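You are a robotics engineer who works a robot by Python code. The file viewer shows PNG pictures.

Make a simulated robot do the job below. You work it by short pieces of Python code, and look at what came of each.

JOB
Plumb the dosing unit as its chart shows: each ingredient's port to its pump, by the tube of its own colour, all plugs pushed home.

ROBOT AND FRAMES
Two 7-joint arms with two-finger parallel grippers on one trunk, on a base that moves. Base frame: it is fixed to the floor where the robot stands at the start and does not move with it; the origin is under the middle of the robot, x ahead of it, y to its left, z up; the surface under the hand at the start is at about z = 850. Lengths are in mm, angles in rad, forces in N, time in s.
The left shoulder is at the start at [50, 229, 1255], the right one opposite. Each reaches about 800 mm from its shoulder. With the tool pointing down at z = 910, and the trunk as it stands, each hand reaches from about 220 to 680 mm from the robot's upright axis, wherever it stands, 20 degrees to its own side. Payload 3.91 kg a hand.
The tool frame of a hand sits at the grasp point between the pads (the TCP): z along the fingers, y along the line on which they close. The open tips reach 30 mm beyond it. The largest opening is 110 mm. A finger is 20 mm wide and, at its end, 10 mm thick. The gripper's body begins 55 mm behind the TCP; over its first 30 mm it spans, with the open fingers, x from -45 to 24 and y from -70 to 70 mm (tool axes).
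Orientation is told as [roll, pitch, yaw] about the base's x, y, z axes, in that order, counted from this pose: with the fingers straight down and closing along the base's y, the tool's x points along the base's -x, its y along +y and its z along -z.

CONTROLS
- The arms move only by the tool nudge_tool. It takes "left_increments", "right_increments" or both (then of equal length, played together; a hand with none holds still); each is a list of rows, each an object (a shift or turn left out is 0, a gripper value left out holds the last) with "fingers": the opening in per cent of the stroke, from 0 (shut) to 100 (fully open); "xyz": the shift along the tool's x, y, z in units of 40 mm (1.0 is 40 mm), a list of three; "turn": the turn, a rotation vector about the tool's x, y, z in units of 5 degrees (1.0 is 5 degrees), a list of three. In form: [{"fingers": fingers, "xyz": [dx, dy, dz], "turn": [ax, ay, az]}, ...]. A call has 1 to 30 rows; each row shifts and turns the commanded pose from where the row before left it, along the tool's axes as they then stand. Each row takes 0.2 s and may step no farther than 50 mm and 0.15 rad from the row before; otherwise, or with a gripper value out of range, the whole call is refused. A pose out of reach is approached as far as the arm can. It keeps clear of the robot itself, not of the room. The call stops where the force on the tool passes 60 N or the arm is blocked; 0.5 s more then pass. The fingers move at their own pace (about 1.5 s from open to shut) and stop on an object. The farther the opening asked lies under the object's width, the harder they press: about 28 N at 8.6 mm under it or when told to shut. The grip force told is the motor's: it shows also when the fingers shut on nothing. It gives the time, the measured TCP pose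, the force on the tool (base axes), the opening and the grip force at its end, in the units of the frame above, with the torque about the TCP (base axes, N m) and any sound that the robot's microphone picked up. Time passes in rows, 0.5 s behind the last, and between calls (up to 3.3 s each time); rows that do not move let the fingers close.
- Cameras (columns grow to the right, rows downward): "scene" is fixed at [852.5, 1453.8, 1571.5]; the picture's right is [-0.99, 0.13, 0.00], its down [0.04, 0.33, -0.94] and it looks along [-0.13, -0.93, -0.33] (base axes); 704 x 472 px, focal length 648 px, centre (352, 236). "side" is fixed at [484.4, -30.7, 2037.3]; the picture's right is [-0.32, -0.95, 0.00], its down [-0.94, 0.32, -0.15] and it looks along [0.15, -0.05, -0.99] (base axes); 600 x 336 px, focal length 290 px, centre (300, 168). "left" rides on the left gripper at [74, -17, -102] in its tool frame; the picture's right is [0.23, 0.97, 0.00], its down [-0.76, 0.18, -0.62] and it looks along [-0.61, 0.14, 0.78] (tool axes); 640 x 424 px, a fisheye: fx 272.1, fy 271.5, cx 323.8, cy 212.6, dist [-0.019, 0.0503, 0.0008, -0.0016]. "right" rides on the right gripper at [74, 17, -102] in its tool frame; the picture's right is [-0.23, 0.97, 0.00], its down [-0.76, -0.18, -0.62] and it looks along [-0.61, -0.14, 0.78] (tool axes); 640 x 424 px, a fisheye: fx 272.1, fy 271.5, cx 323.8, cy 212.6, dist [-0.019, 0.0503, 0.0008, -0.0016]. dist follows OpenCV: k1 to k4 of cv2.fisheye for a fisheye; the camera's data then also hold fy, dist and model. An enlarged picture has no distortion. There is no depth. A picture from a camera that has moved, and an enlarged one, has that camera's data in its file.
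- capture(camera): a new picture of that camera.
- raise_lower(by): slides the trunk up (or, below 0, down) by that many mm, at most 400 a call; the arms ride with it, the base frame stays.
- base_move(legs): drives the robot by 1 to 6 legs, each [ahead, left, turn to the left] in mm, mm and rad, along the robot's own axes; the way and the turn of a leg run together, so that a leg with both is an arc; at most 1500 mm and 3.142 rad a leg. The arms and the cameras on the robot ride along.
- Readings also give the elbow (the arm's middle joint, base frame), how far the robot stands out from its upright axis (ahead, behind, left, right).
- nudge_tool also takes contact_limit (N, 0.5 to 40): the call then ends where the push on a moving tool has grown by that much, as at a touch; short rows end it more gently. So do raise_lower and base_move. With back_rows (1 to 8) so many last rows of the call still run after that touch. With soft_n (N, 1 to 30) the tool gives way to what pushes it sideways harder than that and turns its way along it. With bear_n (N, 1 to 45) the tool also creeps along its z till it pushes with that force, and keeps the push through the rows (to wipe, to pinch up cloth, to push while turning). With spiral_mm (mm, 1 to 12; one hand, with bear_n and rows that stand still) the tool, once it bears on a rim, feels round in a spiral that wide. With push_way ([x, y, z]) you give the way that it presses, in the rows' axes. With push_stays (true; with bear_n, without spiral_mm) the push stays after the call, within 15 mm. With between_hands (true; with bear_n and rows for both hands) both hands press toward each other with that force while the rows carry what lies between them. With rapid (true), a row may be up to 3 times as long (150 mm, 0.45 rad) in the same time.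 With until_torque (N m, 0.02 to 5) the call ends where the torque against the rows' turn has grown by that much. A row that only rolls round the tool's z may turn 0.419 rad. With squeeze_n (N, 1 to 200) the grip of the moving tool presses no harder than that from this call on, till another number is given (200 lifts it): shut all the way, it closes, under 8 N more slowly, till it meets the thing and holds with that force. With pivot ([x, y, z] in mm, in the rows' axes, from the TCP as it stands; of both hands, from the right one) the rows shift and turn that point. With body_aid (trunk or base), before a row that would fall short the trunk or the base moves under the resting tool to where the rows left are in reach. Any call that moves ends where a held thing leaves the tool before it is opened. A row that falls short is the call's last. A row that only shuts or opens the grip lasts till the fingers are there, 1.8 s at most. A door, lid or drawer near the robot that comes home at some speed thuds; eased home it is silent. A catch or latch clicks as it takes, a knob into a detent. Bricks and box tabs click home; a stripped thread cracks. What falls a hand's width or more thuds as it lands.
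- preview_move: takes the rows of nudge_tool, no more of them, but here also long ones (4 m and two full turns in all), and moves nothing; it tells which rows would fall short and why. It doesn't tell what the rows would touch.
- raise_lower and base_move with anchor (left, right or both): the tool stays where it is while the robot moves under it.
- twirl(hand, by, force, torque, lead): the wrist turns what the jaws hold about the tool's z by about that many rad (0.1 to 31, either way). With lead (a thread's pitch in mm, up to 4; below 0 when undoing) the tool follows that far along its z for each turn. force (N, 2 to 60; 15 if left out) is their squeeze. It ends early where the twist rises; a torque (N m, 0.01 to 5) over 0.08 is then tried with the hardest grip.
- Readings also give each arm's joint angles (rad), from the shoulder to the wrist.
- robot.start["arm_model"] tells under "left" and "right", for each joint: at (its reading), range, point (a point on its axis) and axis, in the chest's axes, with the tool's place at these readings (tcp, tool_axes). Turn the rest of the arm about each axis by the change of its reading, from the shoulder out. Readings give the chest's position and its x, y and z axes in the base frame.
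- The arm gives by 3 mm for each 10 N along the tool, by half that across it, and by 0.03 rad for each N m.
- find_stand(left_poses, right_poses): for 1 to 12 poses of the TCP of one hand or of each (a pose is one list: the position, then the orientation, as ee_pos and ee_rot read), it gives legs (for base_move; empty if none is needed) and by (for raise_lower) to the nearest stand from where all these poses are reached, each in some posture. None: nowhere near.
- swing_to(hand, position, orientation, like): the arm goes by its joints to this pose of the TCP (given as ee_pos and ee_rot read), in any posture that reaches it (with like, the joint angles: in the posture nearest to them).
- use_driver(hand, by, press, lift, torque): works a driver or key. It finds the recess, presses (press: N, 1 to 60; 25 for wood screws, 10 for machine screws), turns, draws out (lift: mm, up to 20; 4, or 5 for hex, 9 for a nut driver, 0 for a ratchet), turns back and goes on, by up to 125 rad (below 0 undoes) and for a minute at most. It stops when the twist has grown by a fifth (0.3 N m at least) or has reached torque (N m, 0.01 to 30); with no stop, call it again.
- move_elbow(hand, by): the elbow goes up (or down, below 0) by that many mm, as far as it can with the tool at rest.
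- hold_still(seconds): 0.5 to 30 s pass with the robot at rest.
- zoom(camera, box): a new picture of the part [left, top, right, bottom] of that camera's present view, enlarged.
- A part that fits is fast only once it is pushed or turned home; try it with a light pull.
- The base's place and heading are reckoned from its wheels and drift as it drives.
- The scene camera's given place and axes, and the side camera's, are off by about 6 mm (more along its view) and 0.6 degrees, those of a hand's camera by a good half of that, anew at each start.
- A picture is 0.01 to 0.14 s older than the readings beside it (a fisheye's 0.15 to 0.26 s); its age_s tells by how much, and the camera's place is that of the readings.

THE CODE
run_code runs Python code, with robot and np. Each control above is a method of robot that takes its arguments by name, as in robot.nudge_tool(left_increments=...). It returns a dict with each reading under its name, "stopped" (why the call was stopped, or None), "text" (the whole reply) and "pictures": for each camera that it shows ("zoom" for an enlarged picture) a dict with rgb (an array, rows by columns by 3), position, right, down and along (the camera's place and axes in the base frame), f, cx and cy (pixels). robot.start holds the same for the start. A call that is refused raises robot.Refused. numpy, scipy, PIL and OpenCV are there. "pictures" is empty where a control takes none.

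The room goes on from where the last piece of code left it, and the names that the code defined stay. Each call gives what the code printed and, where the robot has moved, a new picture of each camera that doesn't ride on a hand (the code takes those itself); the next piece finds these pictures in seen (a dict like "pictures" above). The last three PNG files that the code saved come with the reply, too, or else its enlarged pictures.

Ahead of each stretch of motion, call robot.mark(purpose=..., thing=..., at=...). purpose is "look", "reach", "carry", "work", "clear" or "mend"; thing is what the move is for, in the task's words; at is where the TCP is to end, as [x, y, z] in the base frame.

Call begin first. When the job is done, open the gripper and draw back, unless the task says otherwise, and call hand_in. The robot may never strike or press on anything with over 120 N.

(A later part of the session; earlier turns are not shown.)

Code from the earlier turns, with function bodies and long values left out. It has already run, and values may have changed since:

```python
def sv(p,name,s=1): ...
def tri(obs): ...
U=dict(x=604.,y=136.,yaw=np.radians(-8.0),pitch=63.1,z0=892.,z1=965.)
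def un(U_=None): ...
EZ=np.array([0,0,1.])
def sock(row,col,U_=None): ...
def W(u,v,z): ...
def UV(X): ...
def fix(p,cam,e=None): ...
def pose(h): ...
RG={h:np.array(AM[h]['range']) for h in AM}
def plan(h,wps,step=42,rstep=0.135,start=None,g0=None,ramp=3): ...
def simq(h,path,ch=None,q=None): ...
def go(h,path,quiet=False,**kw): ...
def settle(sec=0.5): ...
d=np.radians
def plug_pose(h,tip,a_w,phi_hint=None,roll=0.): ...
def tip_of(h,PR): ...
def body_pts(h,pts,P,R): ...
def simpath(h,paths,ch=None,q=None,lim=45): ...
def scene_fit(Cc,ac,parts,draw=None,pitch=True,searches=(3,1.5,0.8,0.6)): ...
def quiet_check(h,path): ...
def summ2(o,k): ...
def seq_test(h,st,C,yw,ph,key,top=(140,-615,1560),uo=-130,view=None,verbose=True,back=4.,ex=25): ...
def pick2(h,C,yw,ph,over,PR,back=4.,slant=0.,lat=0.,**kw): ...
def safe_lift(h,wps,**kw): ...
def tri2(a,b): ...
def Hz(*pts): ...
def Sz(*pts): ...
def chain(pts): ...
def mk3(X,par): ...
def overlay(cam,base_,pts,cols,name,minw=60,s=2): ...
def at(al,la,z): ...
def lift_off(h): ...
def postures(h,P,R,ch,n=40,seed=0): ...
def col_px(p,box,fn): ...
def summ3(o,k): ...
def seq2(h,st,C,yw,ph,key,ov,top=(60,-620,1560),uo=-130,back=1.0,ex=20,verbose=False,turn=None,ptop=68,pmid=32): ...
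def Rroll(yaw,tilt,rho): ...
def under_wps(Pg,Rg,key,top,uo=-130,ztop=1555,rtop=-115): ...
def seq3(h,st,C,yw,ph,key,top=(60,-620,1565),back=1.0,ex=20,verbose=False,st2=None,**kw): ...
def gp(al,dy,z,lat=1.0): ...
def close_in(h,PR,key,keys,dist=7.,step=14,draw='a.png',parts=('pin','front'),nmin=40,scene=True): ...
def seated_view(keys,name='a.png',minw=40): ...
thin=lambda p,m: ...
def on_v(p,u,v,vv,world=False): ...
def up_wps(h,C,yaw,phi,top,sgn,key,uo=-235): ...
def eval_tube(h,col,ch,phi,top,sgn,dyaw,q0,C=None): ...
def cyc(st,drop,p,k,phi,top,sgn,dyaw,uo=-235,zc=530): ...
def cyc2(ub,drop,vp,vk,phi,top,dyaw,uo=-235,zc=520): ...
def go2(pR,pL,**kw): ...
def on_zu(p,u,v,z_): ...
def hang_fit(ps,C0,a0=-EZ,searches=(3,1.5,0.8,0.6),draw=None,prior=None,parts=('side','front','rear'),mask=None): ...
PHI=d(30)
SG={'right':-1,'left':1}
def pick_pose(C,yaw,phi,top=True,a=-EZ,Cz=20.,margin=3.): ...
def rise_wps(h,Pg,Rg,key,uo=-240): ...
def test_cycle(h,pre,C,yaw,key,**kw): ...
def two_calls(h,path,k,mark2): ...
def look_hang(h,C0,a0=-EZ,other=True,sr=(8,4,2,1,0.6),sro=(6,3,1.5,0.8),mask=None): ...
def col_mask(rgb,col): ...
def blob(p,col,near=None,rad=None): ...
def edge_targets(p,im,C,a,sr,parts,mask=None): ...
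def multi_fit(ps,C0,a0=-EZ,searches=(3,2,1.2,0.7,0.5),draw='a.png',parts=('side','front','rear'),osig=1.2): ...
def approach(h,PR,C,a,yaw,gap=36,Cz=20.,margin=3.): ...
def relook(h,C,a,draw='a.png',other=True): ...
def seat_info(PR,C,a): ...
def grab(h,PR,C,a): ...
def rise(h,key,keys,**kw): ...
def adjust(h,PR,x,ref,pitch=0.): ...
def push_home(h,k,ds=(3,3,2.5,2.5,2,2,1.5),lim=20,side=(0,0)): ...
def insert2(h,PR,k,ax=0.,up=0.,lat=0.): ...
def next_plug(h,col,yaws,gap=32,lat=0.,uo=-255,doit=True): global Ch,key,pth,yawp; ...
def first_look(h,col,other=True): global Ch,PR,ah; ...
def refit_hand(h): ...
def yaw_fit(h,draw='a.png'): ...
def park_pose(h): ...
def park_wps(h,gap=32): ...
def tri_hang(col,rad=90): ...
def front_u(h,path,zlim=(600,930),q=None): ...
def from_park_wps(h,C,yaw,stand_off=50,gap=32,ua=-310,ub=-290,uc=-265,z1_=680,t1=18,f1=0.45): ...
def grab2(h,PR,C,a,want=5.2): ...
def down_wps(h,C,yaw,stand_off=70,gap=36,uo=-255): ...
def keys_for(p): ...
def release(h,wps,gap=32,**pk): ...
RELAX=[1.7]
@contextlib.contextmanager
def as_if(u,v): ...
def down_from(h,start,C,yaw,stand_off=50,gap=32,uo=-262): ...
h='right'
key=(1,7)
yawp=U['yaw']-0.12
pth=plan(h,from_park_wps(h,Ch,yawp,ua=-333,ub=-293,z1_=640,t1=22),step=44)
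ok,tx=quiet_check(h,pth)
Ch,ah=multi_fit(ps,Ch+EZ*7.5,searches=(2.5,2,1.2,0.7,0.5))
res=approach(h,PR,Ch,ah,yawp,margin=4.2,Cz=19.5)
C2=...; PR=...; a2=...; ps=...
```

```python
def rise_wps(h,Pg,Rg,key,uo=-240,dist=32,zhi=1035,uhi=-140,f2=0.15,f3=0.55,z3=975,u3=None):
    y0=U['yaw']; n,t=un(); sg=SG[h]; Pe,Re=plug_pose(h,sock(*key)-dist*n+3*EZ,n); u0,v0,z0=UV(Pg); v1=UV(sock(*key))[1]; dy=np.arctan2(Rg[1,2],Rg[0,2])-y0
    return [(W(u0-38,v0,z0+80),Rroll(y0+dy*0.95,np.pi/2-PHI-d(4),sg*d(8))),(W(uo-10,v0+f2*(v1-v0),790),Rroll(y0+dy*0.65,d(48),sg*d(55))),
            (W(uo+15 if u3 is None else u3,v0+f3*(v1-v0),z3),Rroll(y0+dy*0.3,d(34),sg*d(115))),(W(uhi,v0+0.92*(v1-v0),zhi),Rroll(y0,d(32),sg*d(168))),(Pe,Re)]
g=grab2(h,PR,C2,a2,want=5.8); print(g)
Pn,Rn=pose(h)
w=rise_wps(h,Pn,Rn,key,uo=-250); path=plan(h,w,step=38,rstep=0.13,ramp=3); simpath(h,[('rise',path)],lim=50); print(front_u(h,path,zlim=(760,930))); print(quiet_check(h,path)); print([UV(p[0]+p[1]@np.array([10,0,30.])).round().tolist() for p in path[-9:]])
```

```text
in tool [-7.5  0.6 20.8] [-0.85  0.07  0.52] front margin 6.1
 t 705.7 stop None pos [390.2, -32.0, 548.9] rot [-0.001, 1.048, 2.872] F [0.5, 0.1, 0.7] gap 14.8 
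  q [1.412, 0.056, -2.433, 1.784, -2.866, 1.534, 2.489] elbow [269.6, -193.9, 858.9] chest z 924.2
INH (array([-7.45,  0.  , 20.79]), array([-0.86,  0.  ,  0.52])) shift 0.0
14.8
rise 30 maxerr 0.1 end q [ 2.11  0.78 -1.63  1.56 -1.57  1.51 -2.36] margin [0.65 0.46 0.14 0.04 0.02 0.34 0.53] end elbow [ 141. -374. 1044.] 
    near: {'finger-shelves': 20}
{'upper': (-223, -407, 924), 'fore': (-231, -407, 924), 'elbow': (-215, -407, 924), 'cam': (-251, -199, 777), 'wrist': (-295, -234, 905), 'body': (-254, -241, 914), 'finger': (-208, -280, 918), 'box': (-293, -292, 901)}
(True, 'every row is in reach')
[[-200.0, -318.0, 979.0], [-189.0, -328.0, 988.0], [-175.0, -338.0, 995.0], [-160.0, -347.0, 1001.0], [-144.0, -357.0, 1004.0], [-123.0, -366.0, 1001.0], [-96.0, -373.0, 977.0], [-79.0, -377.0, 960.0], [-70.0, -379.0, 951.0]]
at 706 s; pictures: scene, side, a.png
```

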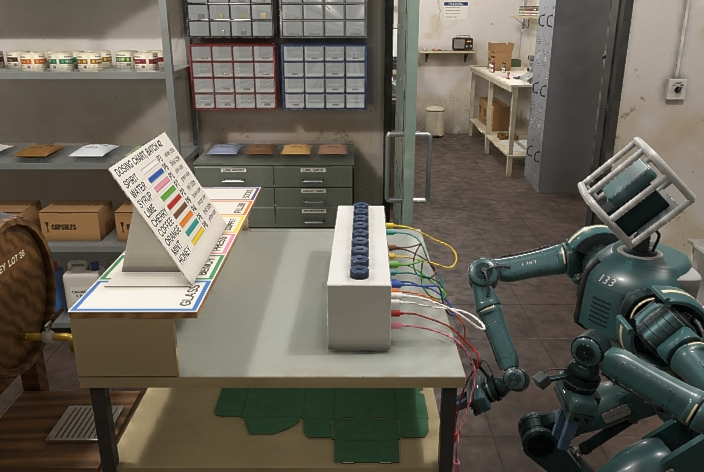

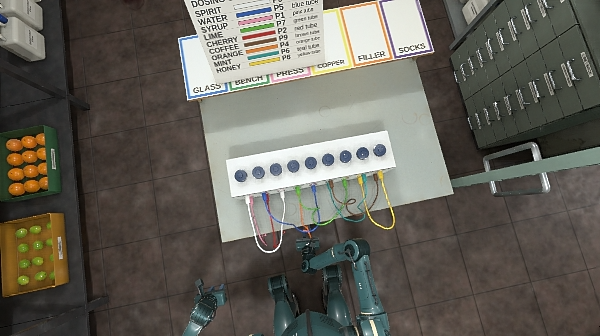

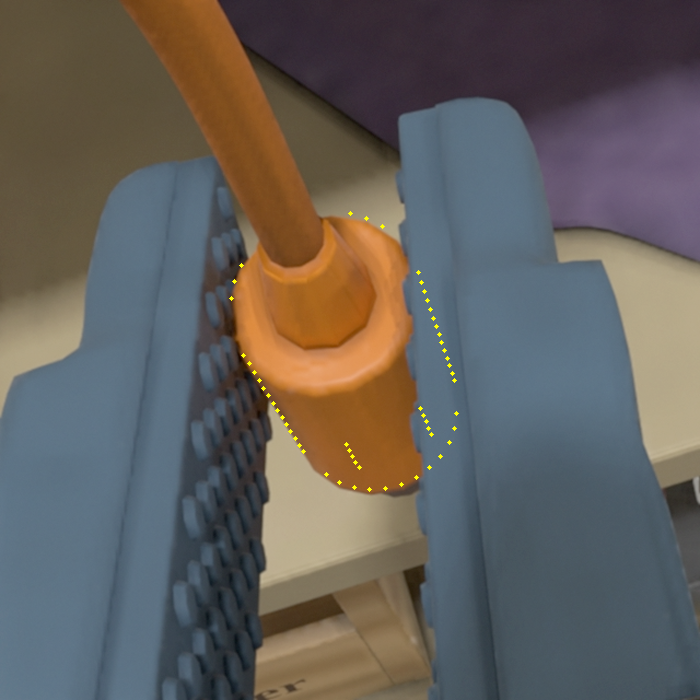

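```python
best=None
for kw in (dict(uo=-250),dict(uo=-245,f2=0.05,f3=0.45),dict(uo=-240,f2=0.0,f3=0.45),dict(uo=-235,f2=0.05,f3=0.5,u3=-225)):
    path=plan(h,rise_wps(h,Pn,Rn,key,**kw),step=38,rstep=0.13,ramp=3); o=simq(h,path); qs=np.array([x[0] for x in o]); mg=np.minimum(qs-RG[h][:,0],RG[h][:,1]-qs).min(0)
    print(kw,len(path),mg.round(2),front_u(h,path,zlim=(800,930))['finger'],quiet_check(h,path)[0])
kw=dict(uo=-245,f2=0.05,f3=0.45)
ringkeys=keys_for(7)
PR=rise(h,key,ringkeys,**kw)
if PR is not None:
    tp,aw=tip_of(h,PR); x=scene_fit(tp-28*aw,aw,('pin','front'),draw='a.png',pitch=False,searches=(4,2,1,0.6))
```

```text
{'uo': -250} 30 [0.65 0.46 0.14 0.04 0.02 0.34 0.53] (-208, -280, 918) True
{'uo': -245, 'f2': 0.05, 'f3': 0.45} 30 [0.65 0.46 0.14 0.1  0.02 0.34 0.53] (-203, -258, 918) True
{'uo': -240, 'f2': 0.0, 'f3': 0.45} 30 [0.66 0.46 0.14 0.13 0.02 0.34 0.53] (-198, -254, 918) True
{'uo': -235, 'f2': 0.05, 'f3': 0.5, 'u3': -225} 30 [0.66 0.46 0.14 0.12 0.02 0.34 0.53] (-195, -265, 918) True
rise 30 maxerr 0.1 end q [ 2.11  0.78 -1.63  1.56 -1.57  1.51 -2.36] margin [0.65 0.46 0.14 0.1  0.02 0.34 0.53] end elbow [ 141. -374. 1044.] 
    near: {'finger-shelves': 20}
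preview 31 rows: every row is in reach
 t 712.1 stop None pos [471.0, -222.0, 981.4] rot [-0.002, -0.548, -0.148] F [-0.6, 1.3, 0.4] gap 14.9 
  q [2.321, 0.742, -1.948, 1.56, -1.417, 1.339, -2.368] elbow [122.3, -362.0, 1085.6] chest z 925.3
  err [ 1.64  2.23 -0.64] [-2.2 -3.4 -1.8]
right (1, 5) [0.1 0. ] n72; (1, 6) [ 0. -0.] n56; (1, 7) [0.3 0. ] n29 REJ; (1, 8) [-0.  0.] n22 REJ; (1, 9) [0. 0.] n57; (0, 6) [-0. -0.] n57; (0, 7) [-0.1 -0.1] n32 REJ; (0, 8) [-0.  0.] n57
  U x,y,yaw 601.5 139.2 -0.1469 z0 891.9 e [-0.04  0.16 -1.15 -0.25  0.19 -0.92]
tip-socket (in,left,up) [-31.28   1.7    3.4 ] axis yaw,pitch deg [-0.2   0.11]
tip-socket (in,left,up) [-31.33   2.26   2.83] axis yaw,pitch deg [-0.18  0.21]
scene fit up,axial [-0.36 -2.87] pitch deg -0.7 14 16
scene fit up,axial [-0.37 -2.89] pitch deg -0.0 15 16
at 713 s; pictures: scene, side, c.png, b.png, a.png
```

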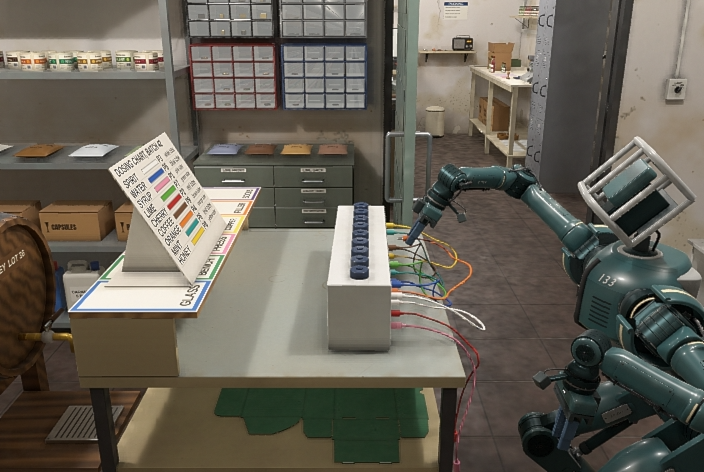

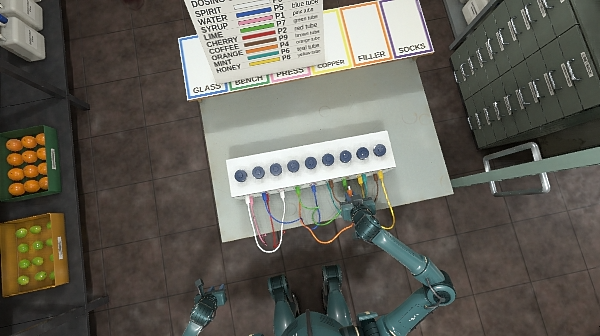

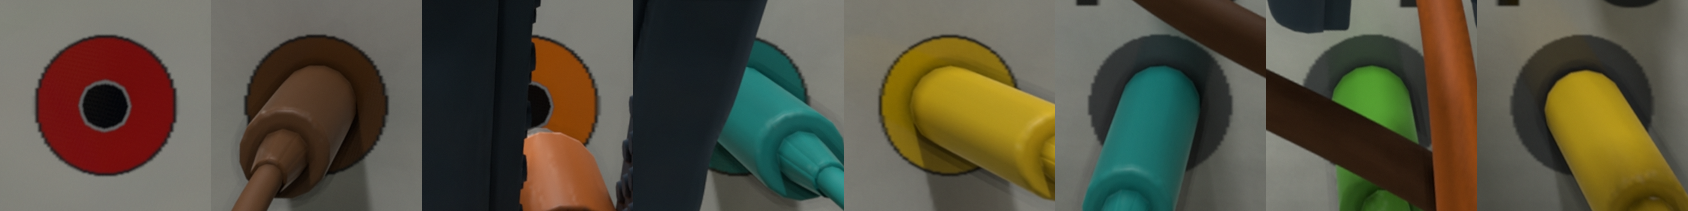

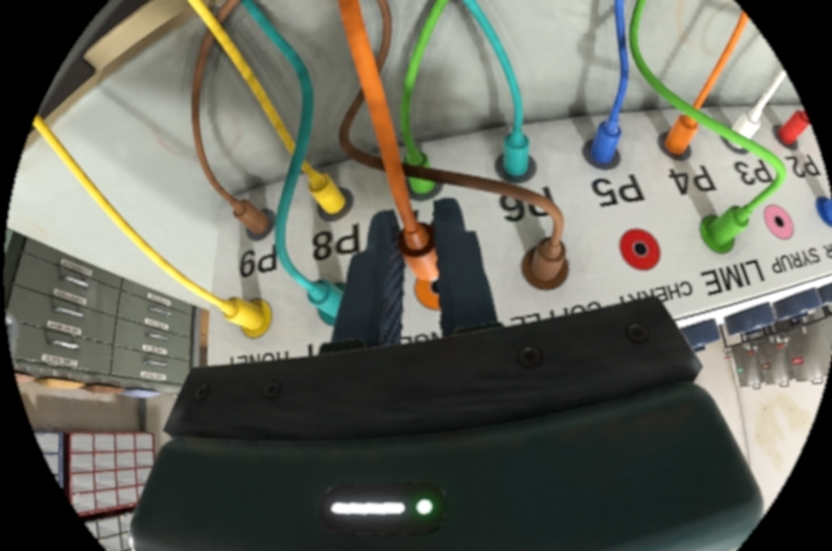

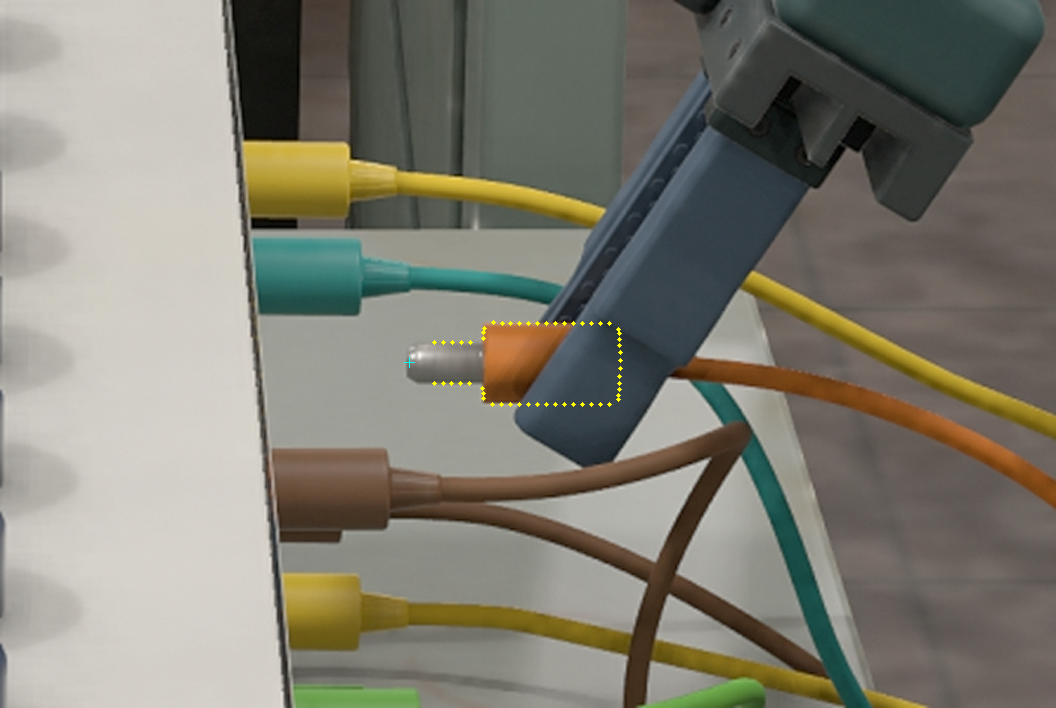

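```python
adjust(h,PR,x[:2],[-1.1,-1.45])
PR=close_in(h,PR,key,ringkeys)
```

```text
INH (array([-7.83, -0.  , 20.17]), array([-0.86,  0.  ,  0.52]))
INH [-6.6  -0.   19.42] front margin 4.6
 t 713.5 stop None pos [495.2, -230.3, 977.2] rot [0.001, -0.545, -0.142] F [-0.4, 0.6, 0.5] gap 14.9 
  q [2.267, 0.696, -1.941, 1.45, -1.417, 1.314, -2.433] elbow [139.4, -354.8, 1078.9] chest z 925.3
right (1, 5) [ 0.  -0.1] n72; (1, 6) [ 0. -0.] n57; (1, 7) [ 0.4 -0. ] n25 REJ; (1, 8) [0. 0.] n43; (1, 9) [-0. -0.] n57; (0, 6) [0.  0.1] n35 REJ; (0, 7) [0. 0.] n41; (0, 8) [-0.  0.] n57
  U x,y,yaw 601.6 139.2 -0.1465 z0 892.0 e [-0.1  -0.43 -0.57  0.01 -0.31 -1.42]
tip-socket (in,left,up) [-6.34 -0.65 -1.16] axis yaw,pitch deg [0.24 0.09]
tip-socket (in,left,up) [-7.84 -1.68 -1.21] axis yaw,pitch deg [0.29 0.04]
  clearance {'finger-unit': 27}
scene fit up,axial [-1.33 -1.49] pitch deg -0.0 11 16
at 714 s; pictures: scene, side, a.png, b.png
```

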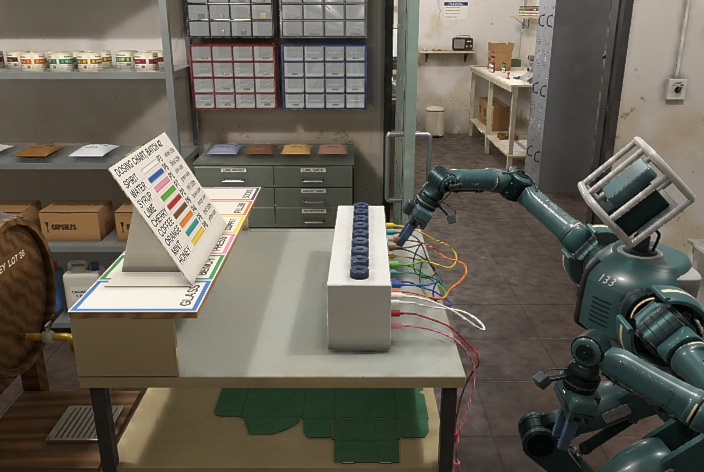

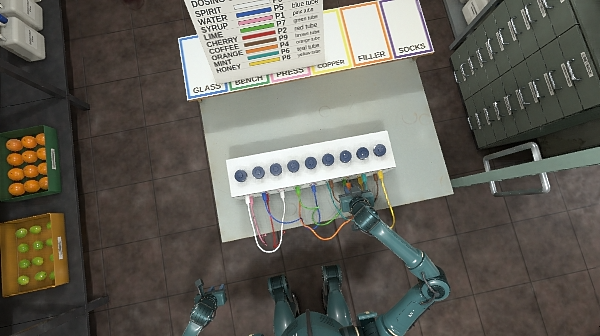

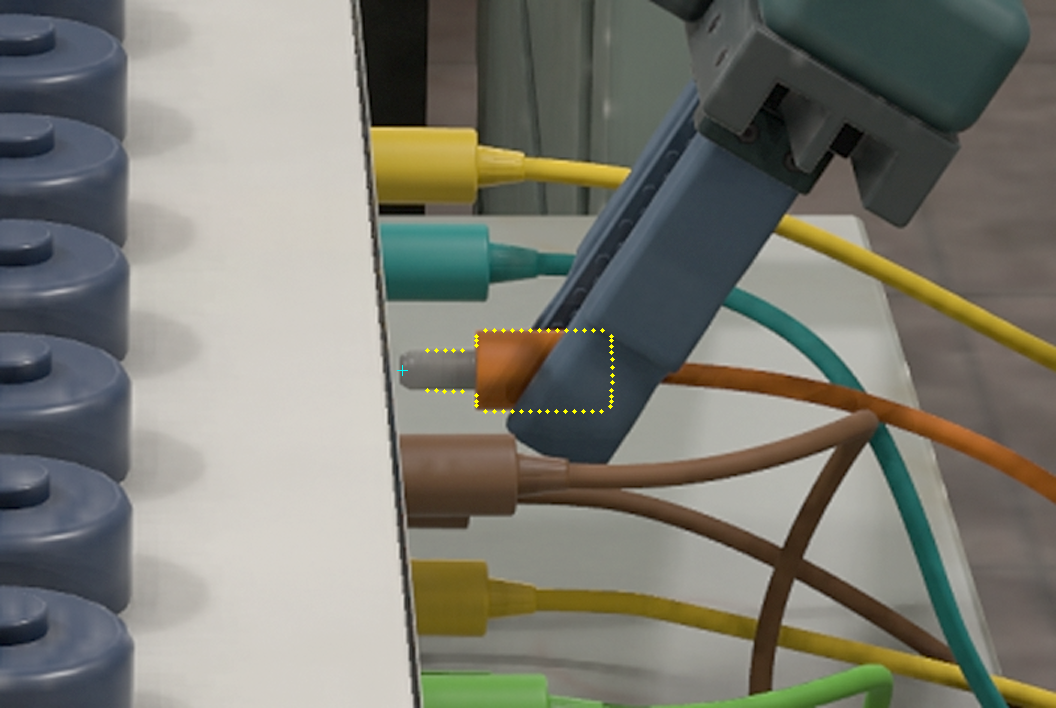

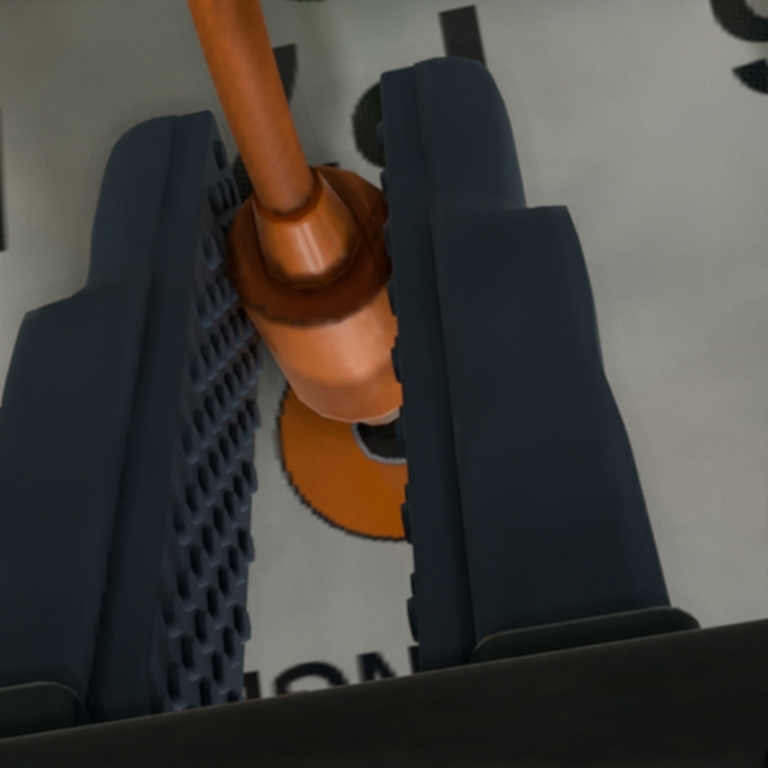

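```python
ok=insert2(h,PR,key,lat=-0.1,ax=0.); print(ok); seated_view([(1,7),(1,8),(1,6)],'c.png',minw=60)
b=robot.capture(camera=h)['pictures'][h]; sv(b,'b.png',1.3)
```

```text
feel: stop False F [-3.58 -0.43 -0.3 ] depth 6.6
tip-socket (in,left,up) [ 4.98 -0.62  0.34] axis yaw,pitch deg [-0.17 -0.42]
  push F [-19.66  -0.37  -3.7 ] stop False ['heard: snap']
tip-socket (in,left,up) [13.12  0.   -1.23] axis yaw,pitch deg [ 0.   -1.16]
  pull F [ 0.68 -0.51 -0.2 ] []
  pull F [6.02 0.28 0.5 ] []
tip-socket (in,left,up) [13.58  0.79  0.59] axis yaw,pitch deg [-0.08  0.04]
True
at 718 s; pictures: scene, side, c.png, b.png
```

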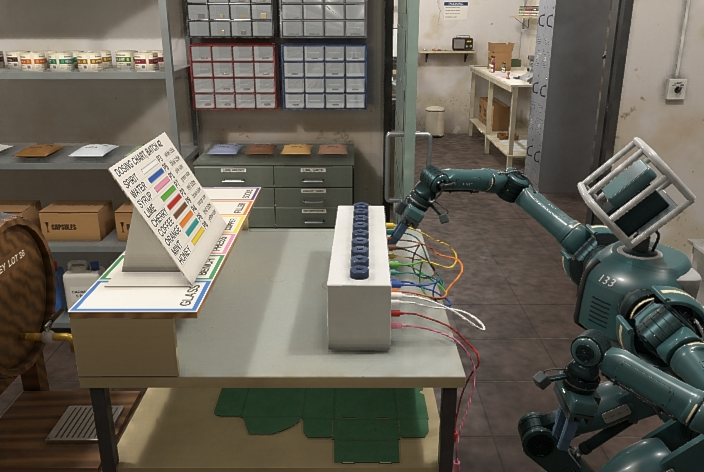

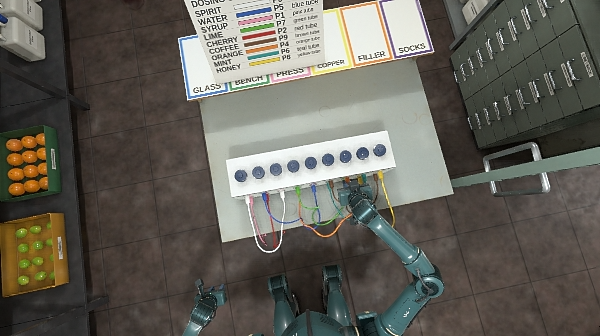

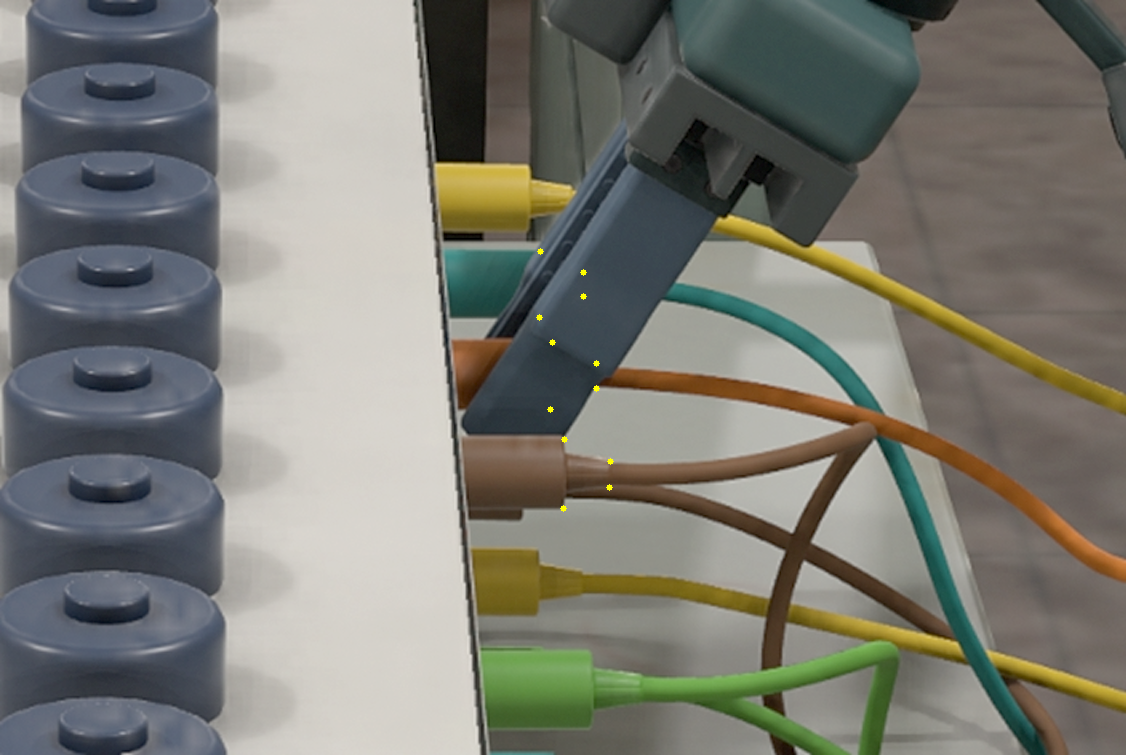

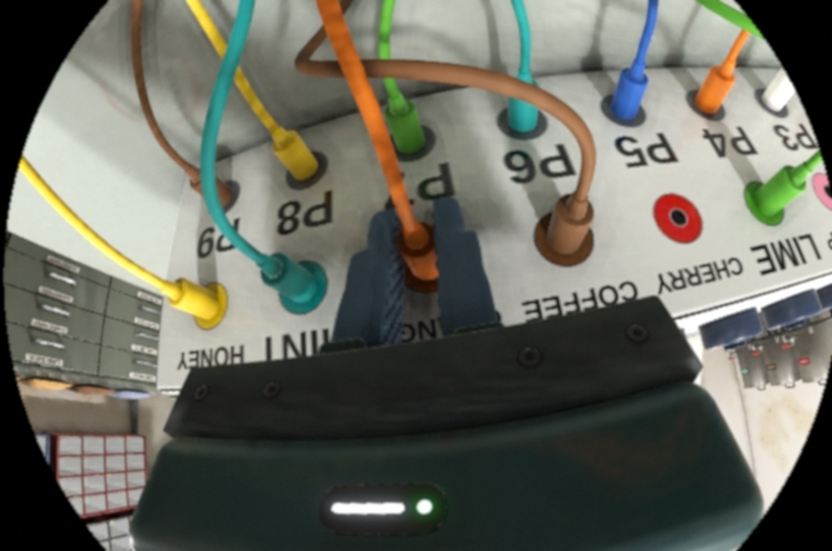

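```python
ps_=[fix(seen['scene'],'scene'),fix(seen['side'],'side')]
LO={}
for nm,a_,b_ in(('white',(485,327),(268,252)),('orange',(463,268),(329,237)),('yellow',(457,258),(389,227))):
    X,e=tri([(ps_[0],)+a_,(ps_[1],)+b_]); print(nm,UV(X).round(),e); LO[nm]=UV(X)
def loop_pts():
    w=LO['white']; o=LO['orange']; y=LO['yellow']
    return {'white':np.array([w,w+(12,28,8),w+(12,-28,-3),w+(50,48,25),w+(50,-48,-3)]),'orange':np.array([o,o+(12,35,-8),o+(12,-35,15),o+(50,-70,40)]),'yellow':np.array([y,y+(15,30,0),y+(15,-20,10)])}
def loop_clear(h,path,q=None):
    o=simq(h,path,None,q); best={}; LP=loop_pts()
    for x,p_ in zip(o,path):
        L=body_pts(h,x[3],p_[0],p_[1]); X=UV(np.array([l[0] for l in L])); rr=np.array([l[1] for l in L])
        for k,P_ in LP.items():
            D=np.linalg.norm(X[:,None]-P_[None],axis=2).min(1)-rr; i=D.argmin()
            if D[i]<best.get(k,(1e9,))[0]: best[k]=(round(D[i]),L[i][2])
    return best
RELAX[0]=1.2
for uo in(-265,-285):
    res=next_plug(h,'red',[0.,-0.1,0.1],uo=uo,doit=False); print(uo,yawp and yawp-U['yaw'],loop_clear(h,pth)); q_=simpath(h,[('down',pth)])
    Pg,Rg,inh=pick_pose(Ch,yawp or U['yaw'],PHI)
    for kw in(dict(uo=-270,f2=0.3,f3=0.65),dict(uo=-285,f2=0.3,f3=0.65)):
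        up=plan(h,rise_wps(h,Pg,Rg,key,**kw),start=(Pg,Rg)); print('  up',kw,loop_clear(h,up,q_),test_cycle(h,pth,Ch,yawp or U['yaw'],key,**kw)[0]); simpath(h,[('up',up)],q=q_)
```

```text
white [-222.  -32.  872.] [0.8, 0.8]
orange [-203. -274.  922.] [0.6, 0.6]
yellow [-219. -524.  855.] [3.2, 3.2]
0.0 (True, 11, 23, 'every row is in reach')
-265 0.0 {'white': (82, 'cam'), 'orange': (24, 'elbow'), 'yellow': (158, 'elbow')}
down 31 maxerr 0.0 end q [ 1.28 -0.21 -2.32  1.64 -2.83  1.63  2.36] margin [0.63 0.19 0.25 0.2  0.03 0.34 0.53] end elbow [ 263. -106.  825.] 
    near: {'finger-unit': 3}
  up {'uo': -270, 'f2': 0.3, 'f3': 0.65} {'white': (75, 'cam'), 'orange': (25, 'elbow'), 'yellow': (145, 'elbow')} True
up 28 maxerr 0.0 end q [ 2.14  0.47 -1.68  1.47 -1.54  1.48 -2.14] margin [0.61 0.24 0.3  0.21 0.04 0.38 0.74] end elbow [ 193. -299. 1075.] 
    near: {'finger-shelves': 28}
  up {'uo': -285, 'f2': 0.3, 'f3': 0.65} {'white': (81, 'cam'), 'orange': (25, 'elbow'), 'yellow': (145, 'elbow')} True
up 28 maxerr 0.0 end q [ 2.14  0.47 -1.68  1.47 -1.54  1.48 -2.14] margin [0.6  0.24 0.3  0.18 0.04 0.37 0.74] end elbow [ 193. -299. 1075.] 
    near: {'finger-shelves': 28}
0.0 (True, 11, 23, 'every row is in reach')
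-285 0.0 {'white': (95, 'cam'), 'orange': (24, 'elbow'), 'yellow': (158, 'elbow')}
down 31 maxerr 0.0 end q [ 1.28 -0.21 -2.32  1.64 -2.83  1.63  2.36] margin [0.61 0.19 0.25 0.15 0.03 0.33 0.53] end elbow [ 263. -106.  825.] 
    near: {'finger-unit': 3}
  up {'uo': -270, 'f2': 0.3, 'f3': 0.65} {'white': (75, 'cam'), 'orange': (25, 'elbow'), 'yellow': (145, 'elbow')} True
up 28 maxerr 0.0 end q [ 2.14  0.47 -1.68  1.47 -1.54  1.48 -2.14] margin [0.61 0.24 0.3  0.21 0.04 0.38 0.74] end elbow [ 193. -299. 1075.] 
    near: {'finger-shelves': 28}
  up {'uo': -285, 'f2': 0.3, 'f3': 0.65} {'white': (81, 'cam'), 'orange': (25, 'elbow'), 'yellow': (145, 'elbow')} True
up 28 maxerr 0.0 end q [ 2.14  0.47 -1.68  1.47 -1.54  1.48 -2.14] margin [0.6  0.24 0.3  0.18 0.04 0.37 0.74] end elbow [ 193. -299. 1075.] 
    near: {'finger-shelves': 28}
at 718 s; pictures: scene, side
```

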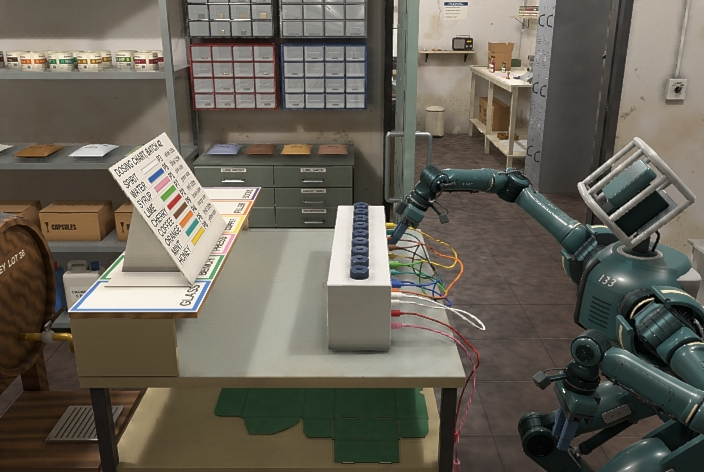

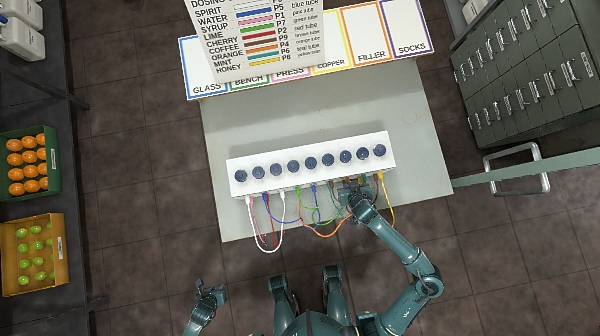

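```python
res=next_plug(h,'red',[0.],uo=-268); RELAX[0]=0; seated_view([(1,7),(1,8),(1,6)],'c.png',minw=60)
```

```text
0.0 (True, 11, 23, 'every row is in reach')
 t 725.8 stop None pos [350.4, 99.1, 548.8] rot [0.008, 1.046, 3.004] F [0.6, 0.5, 0.5] gap 31.9 
  q [1.328, -0.26, -2.372, 1.655, -2.761, 1.621, 2.428] elbow [266.9, -91.6, 836.3] chest z 923.5
  err [-4.29 -0.19  0.88]
tri [-173.2  -80.   536.6] [3.1, 3.1] blobs 66 25
hang [-171.   -81.5  533.2] axis(u,v) [ 3.1 -2. ] other off [-2.  -5.1 -7.5]
at 726 s; pictures: scene, side, b.png, a.png, c.png
```

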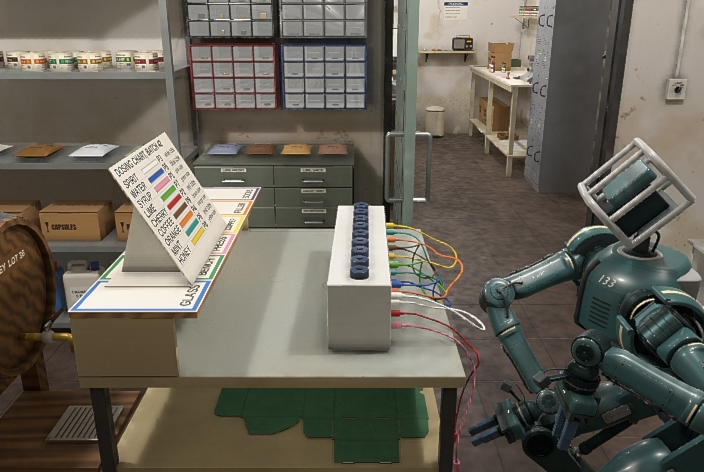

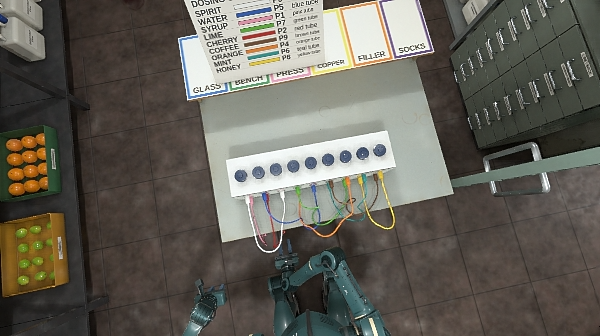

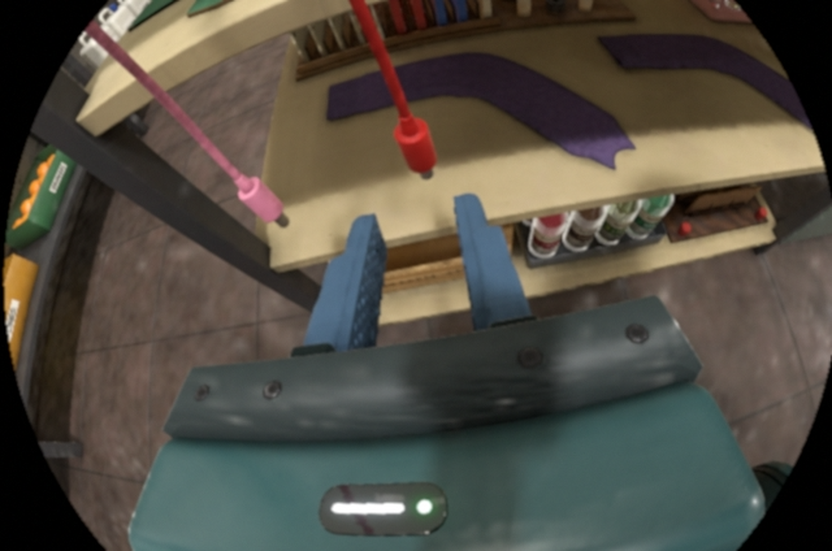

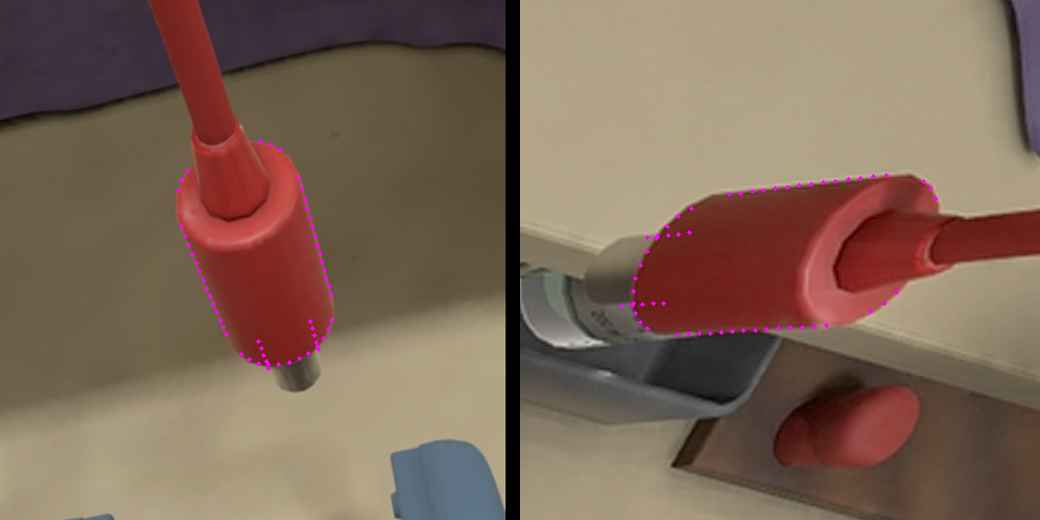

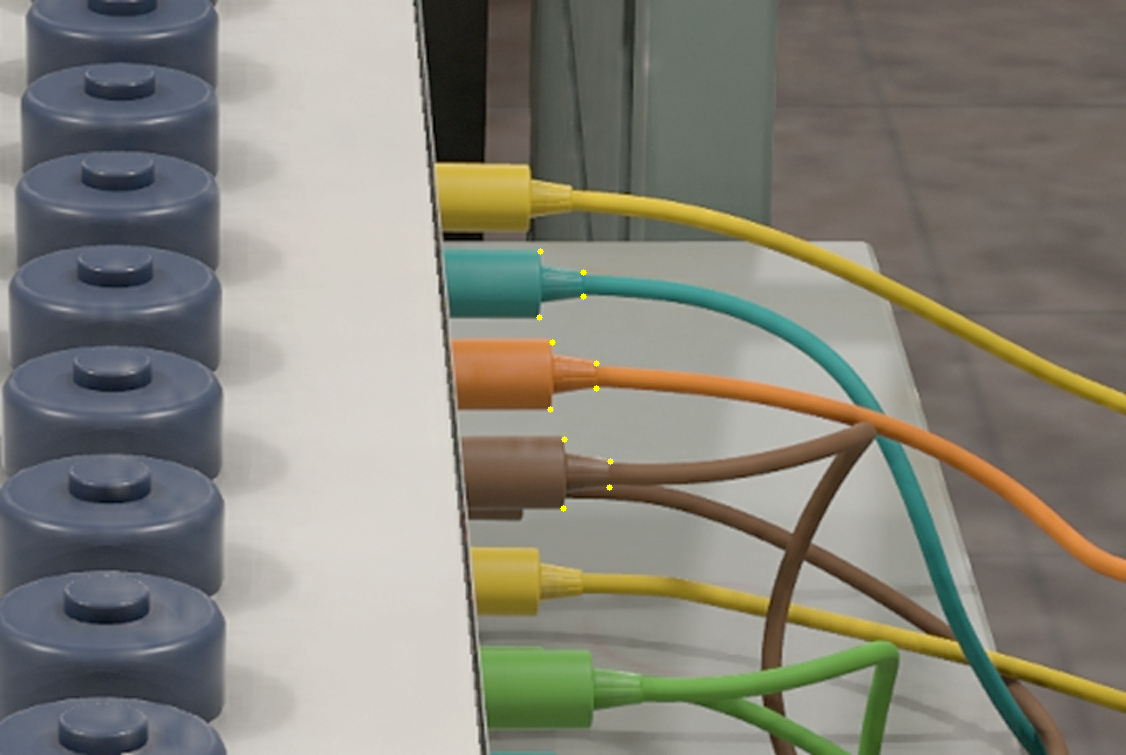

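```python
res=approach(h,PR,Ch,ah,yawp,margin=4.6,Cz=19.5)
if res is not None:
    ps,PR=relook(h,Ch,ah); C2,a2=multi_fit(ps[:1],Ch,ah,searches=(2,1.2,0.7,0.5)); seat_info(PR,C2,a2)
    b=robot.capture(camera=h)['pictures'][h]; sv(b,'b.png',1.3)
```

```text
preview 5 rows: every row is in reach
 t 727.6 stop None pos [408.1, 86.3, 550.2] rot [-0.006, 1.046, 2.993] F [-0.5, -0.6, -0.7] gap 31.9 
  q [1.367, -0.202, -2.354, 1.541, -2.775, 1.452, 2.361] elbow [269.9, -109.3, 849.9] chest z 923.5
hang [-157.8  -77.3  503.2] axis(u,v) [-10.5  -6. ] other off []
in tool [-24.8  -3.   45.6] [-0.94  0.11  0.33] front margin 31.7
at 728 s; pictures: scene, side, a.png, b.png
```

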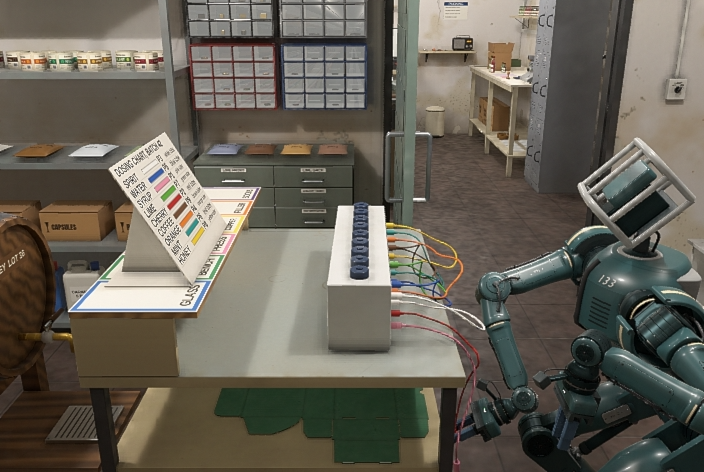

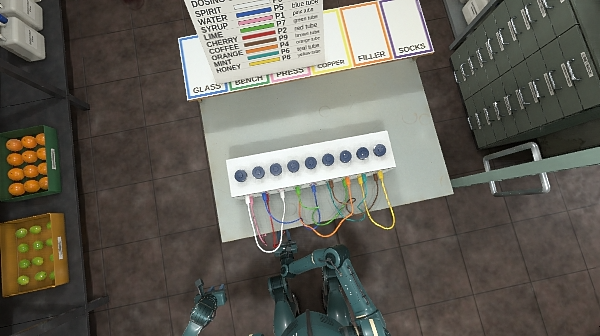

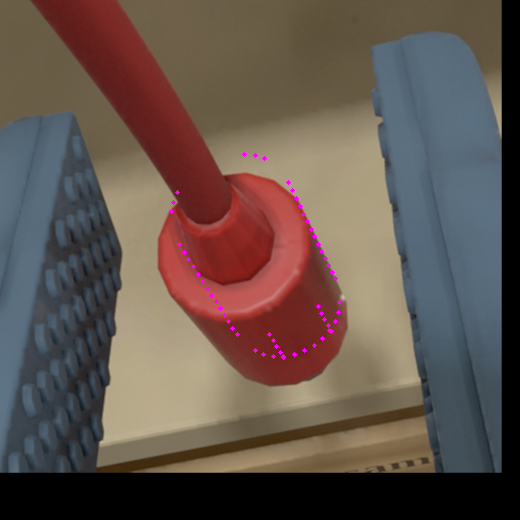

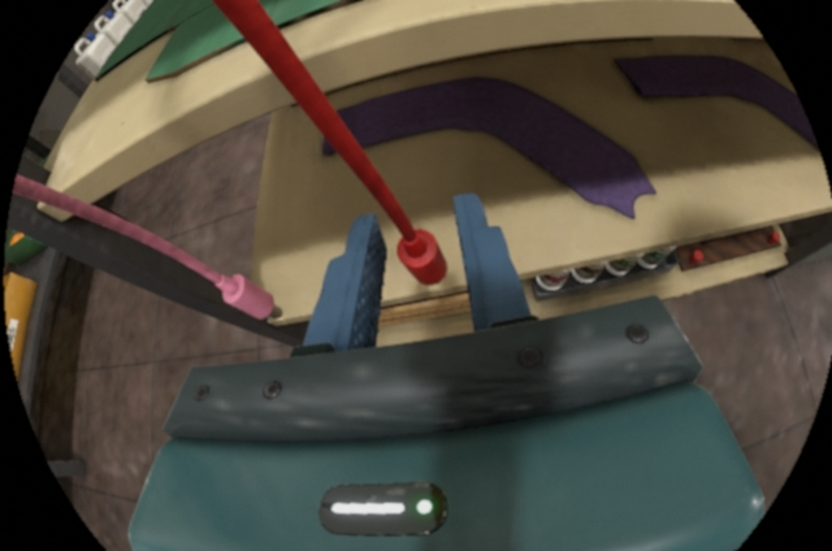

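```python
n,t=un()
for du in(-1.5,-4.5,-3):
    C2,a2=multi_fit(ps[:1],Ch+n*du,ah,searches=(1.5,1.2,0.7,0.5)); seat_info(PR,C2,a2)
```

```text
hang [-174.3  -80.3  532.6] axis(u,v) [8.8 0.6] other off []
in tool [-7.6 -0.2 16.7] [-0.78 -0.01  0.63] front margin 2.8
hang [-174.2  -80.4  530.4] axis(u,v) [ 2.5 -2.2] other off []
in tool [-9.5 -0.1 17.8] [-0.84  0.04  0.54] front margin 6.0
hang [-174.2  -80.4  530.4] axis(u,v) [ 2.5 -2.2] other off []
in tool [-9.5 -0.1 17.8] [-0.84  0.04  0.54] front margin 6.0
at 728 s; pictures: a.png
```

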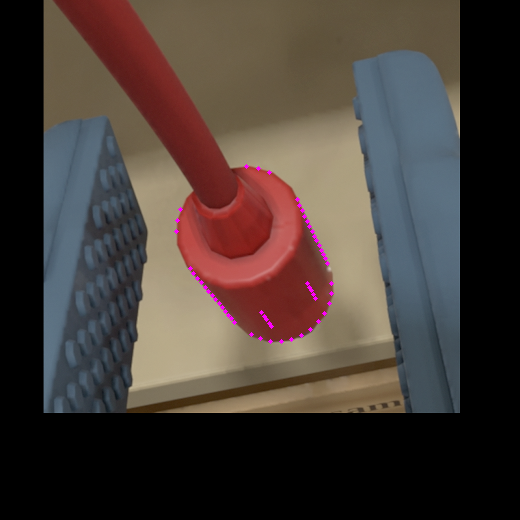

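```python
g=grab2(h,PR,C2,a2,want=5.6); print(g)
Pn,Rn=pose(h); kw=dict(uo=-262,f2=0.3,f3=0.65,z3=990)
path=plan(h,rise_wps(h,Pn,Rn,key,**kw),step=38,rstep=0.13,ramp=3); simpath(h,[('rise',path)],lim=50); print(loop_clear(h,path)); print(quiet_check(h,path)); print([UV(p[0]+p[1]@np.array([10,0,30.])).round().tolist() for p in path[-14:]])
zs=robot.zoom(camera='side',box=[235,160,405,270])['pictures']['zoom']; sv(zs,'b.png',1.5)
```

```text
in tool [-9.5 -0.1 17.8] [-0.84  0.04  0.54] front margin 6.0
 t 729.3 stop None pos [408.2, 86.7, 550.4] rot [-0.005, 1.046, 2.985] F [-0.1, -0.7, 0.3] gap 14.7 
  q [1.365, -0.204, -2.351, 1.536, -2.77, 1.457, 2.361] elbow [267.7, -107.8, 851.0] chest z 923.5
INH (array([-9.48,  0.  , 17.81]), array([-0.84,  0.  ,  0.54])) shift 0.0
14.7
rise 29 maxerr 0.0 end q [ 2.13  0.48 -1.68  1.51 -1.57  1.46 -2.12] margin [0.61 0.25 0.3  0.23 0.05 0.39 0.74] end elbow [ 191. -303. 1073.] 
    near: {'finger-shelves': 23}
{'white': (71, 'cam'), 'orange': (27, 'elbow'), 'yellow': (140, 'elbow')}
(True, 'every row is in reach')
[[-240.0, -164.0, 927.0], [-237.0, -172.0, 946.0], [-235.0, -180.0, 959.0], [-231.0, -188.0, 969.0], [-223.0, -196.0, 977.0], [-212.0, -203.0, 985.0], [-198.0, -210.0, 992.0], [-182.0, -217.0, 998.0], [-164.0, -225.0, 1002.0], [-145.0, -232.0, 1004.0], [-121.0, -240.0, 1000.0], [-95.0, -247.0, 975.0], [-78.0, -251.0, 956.0], [-70.0, -253.0, 947.0]]
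at 729 s; pictures: scene, side, a.png, b.png
```

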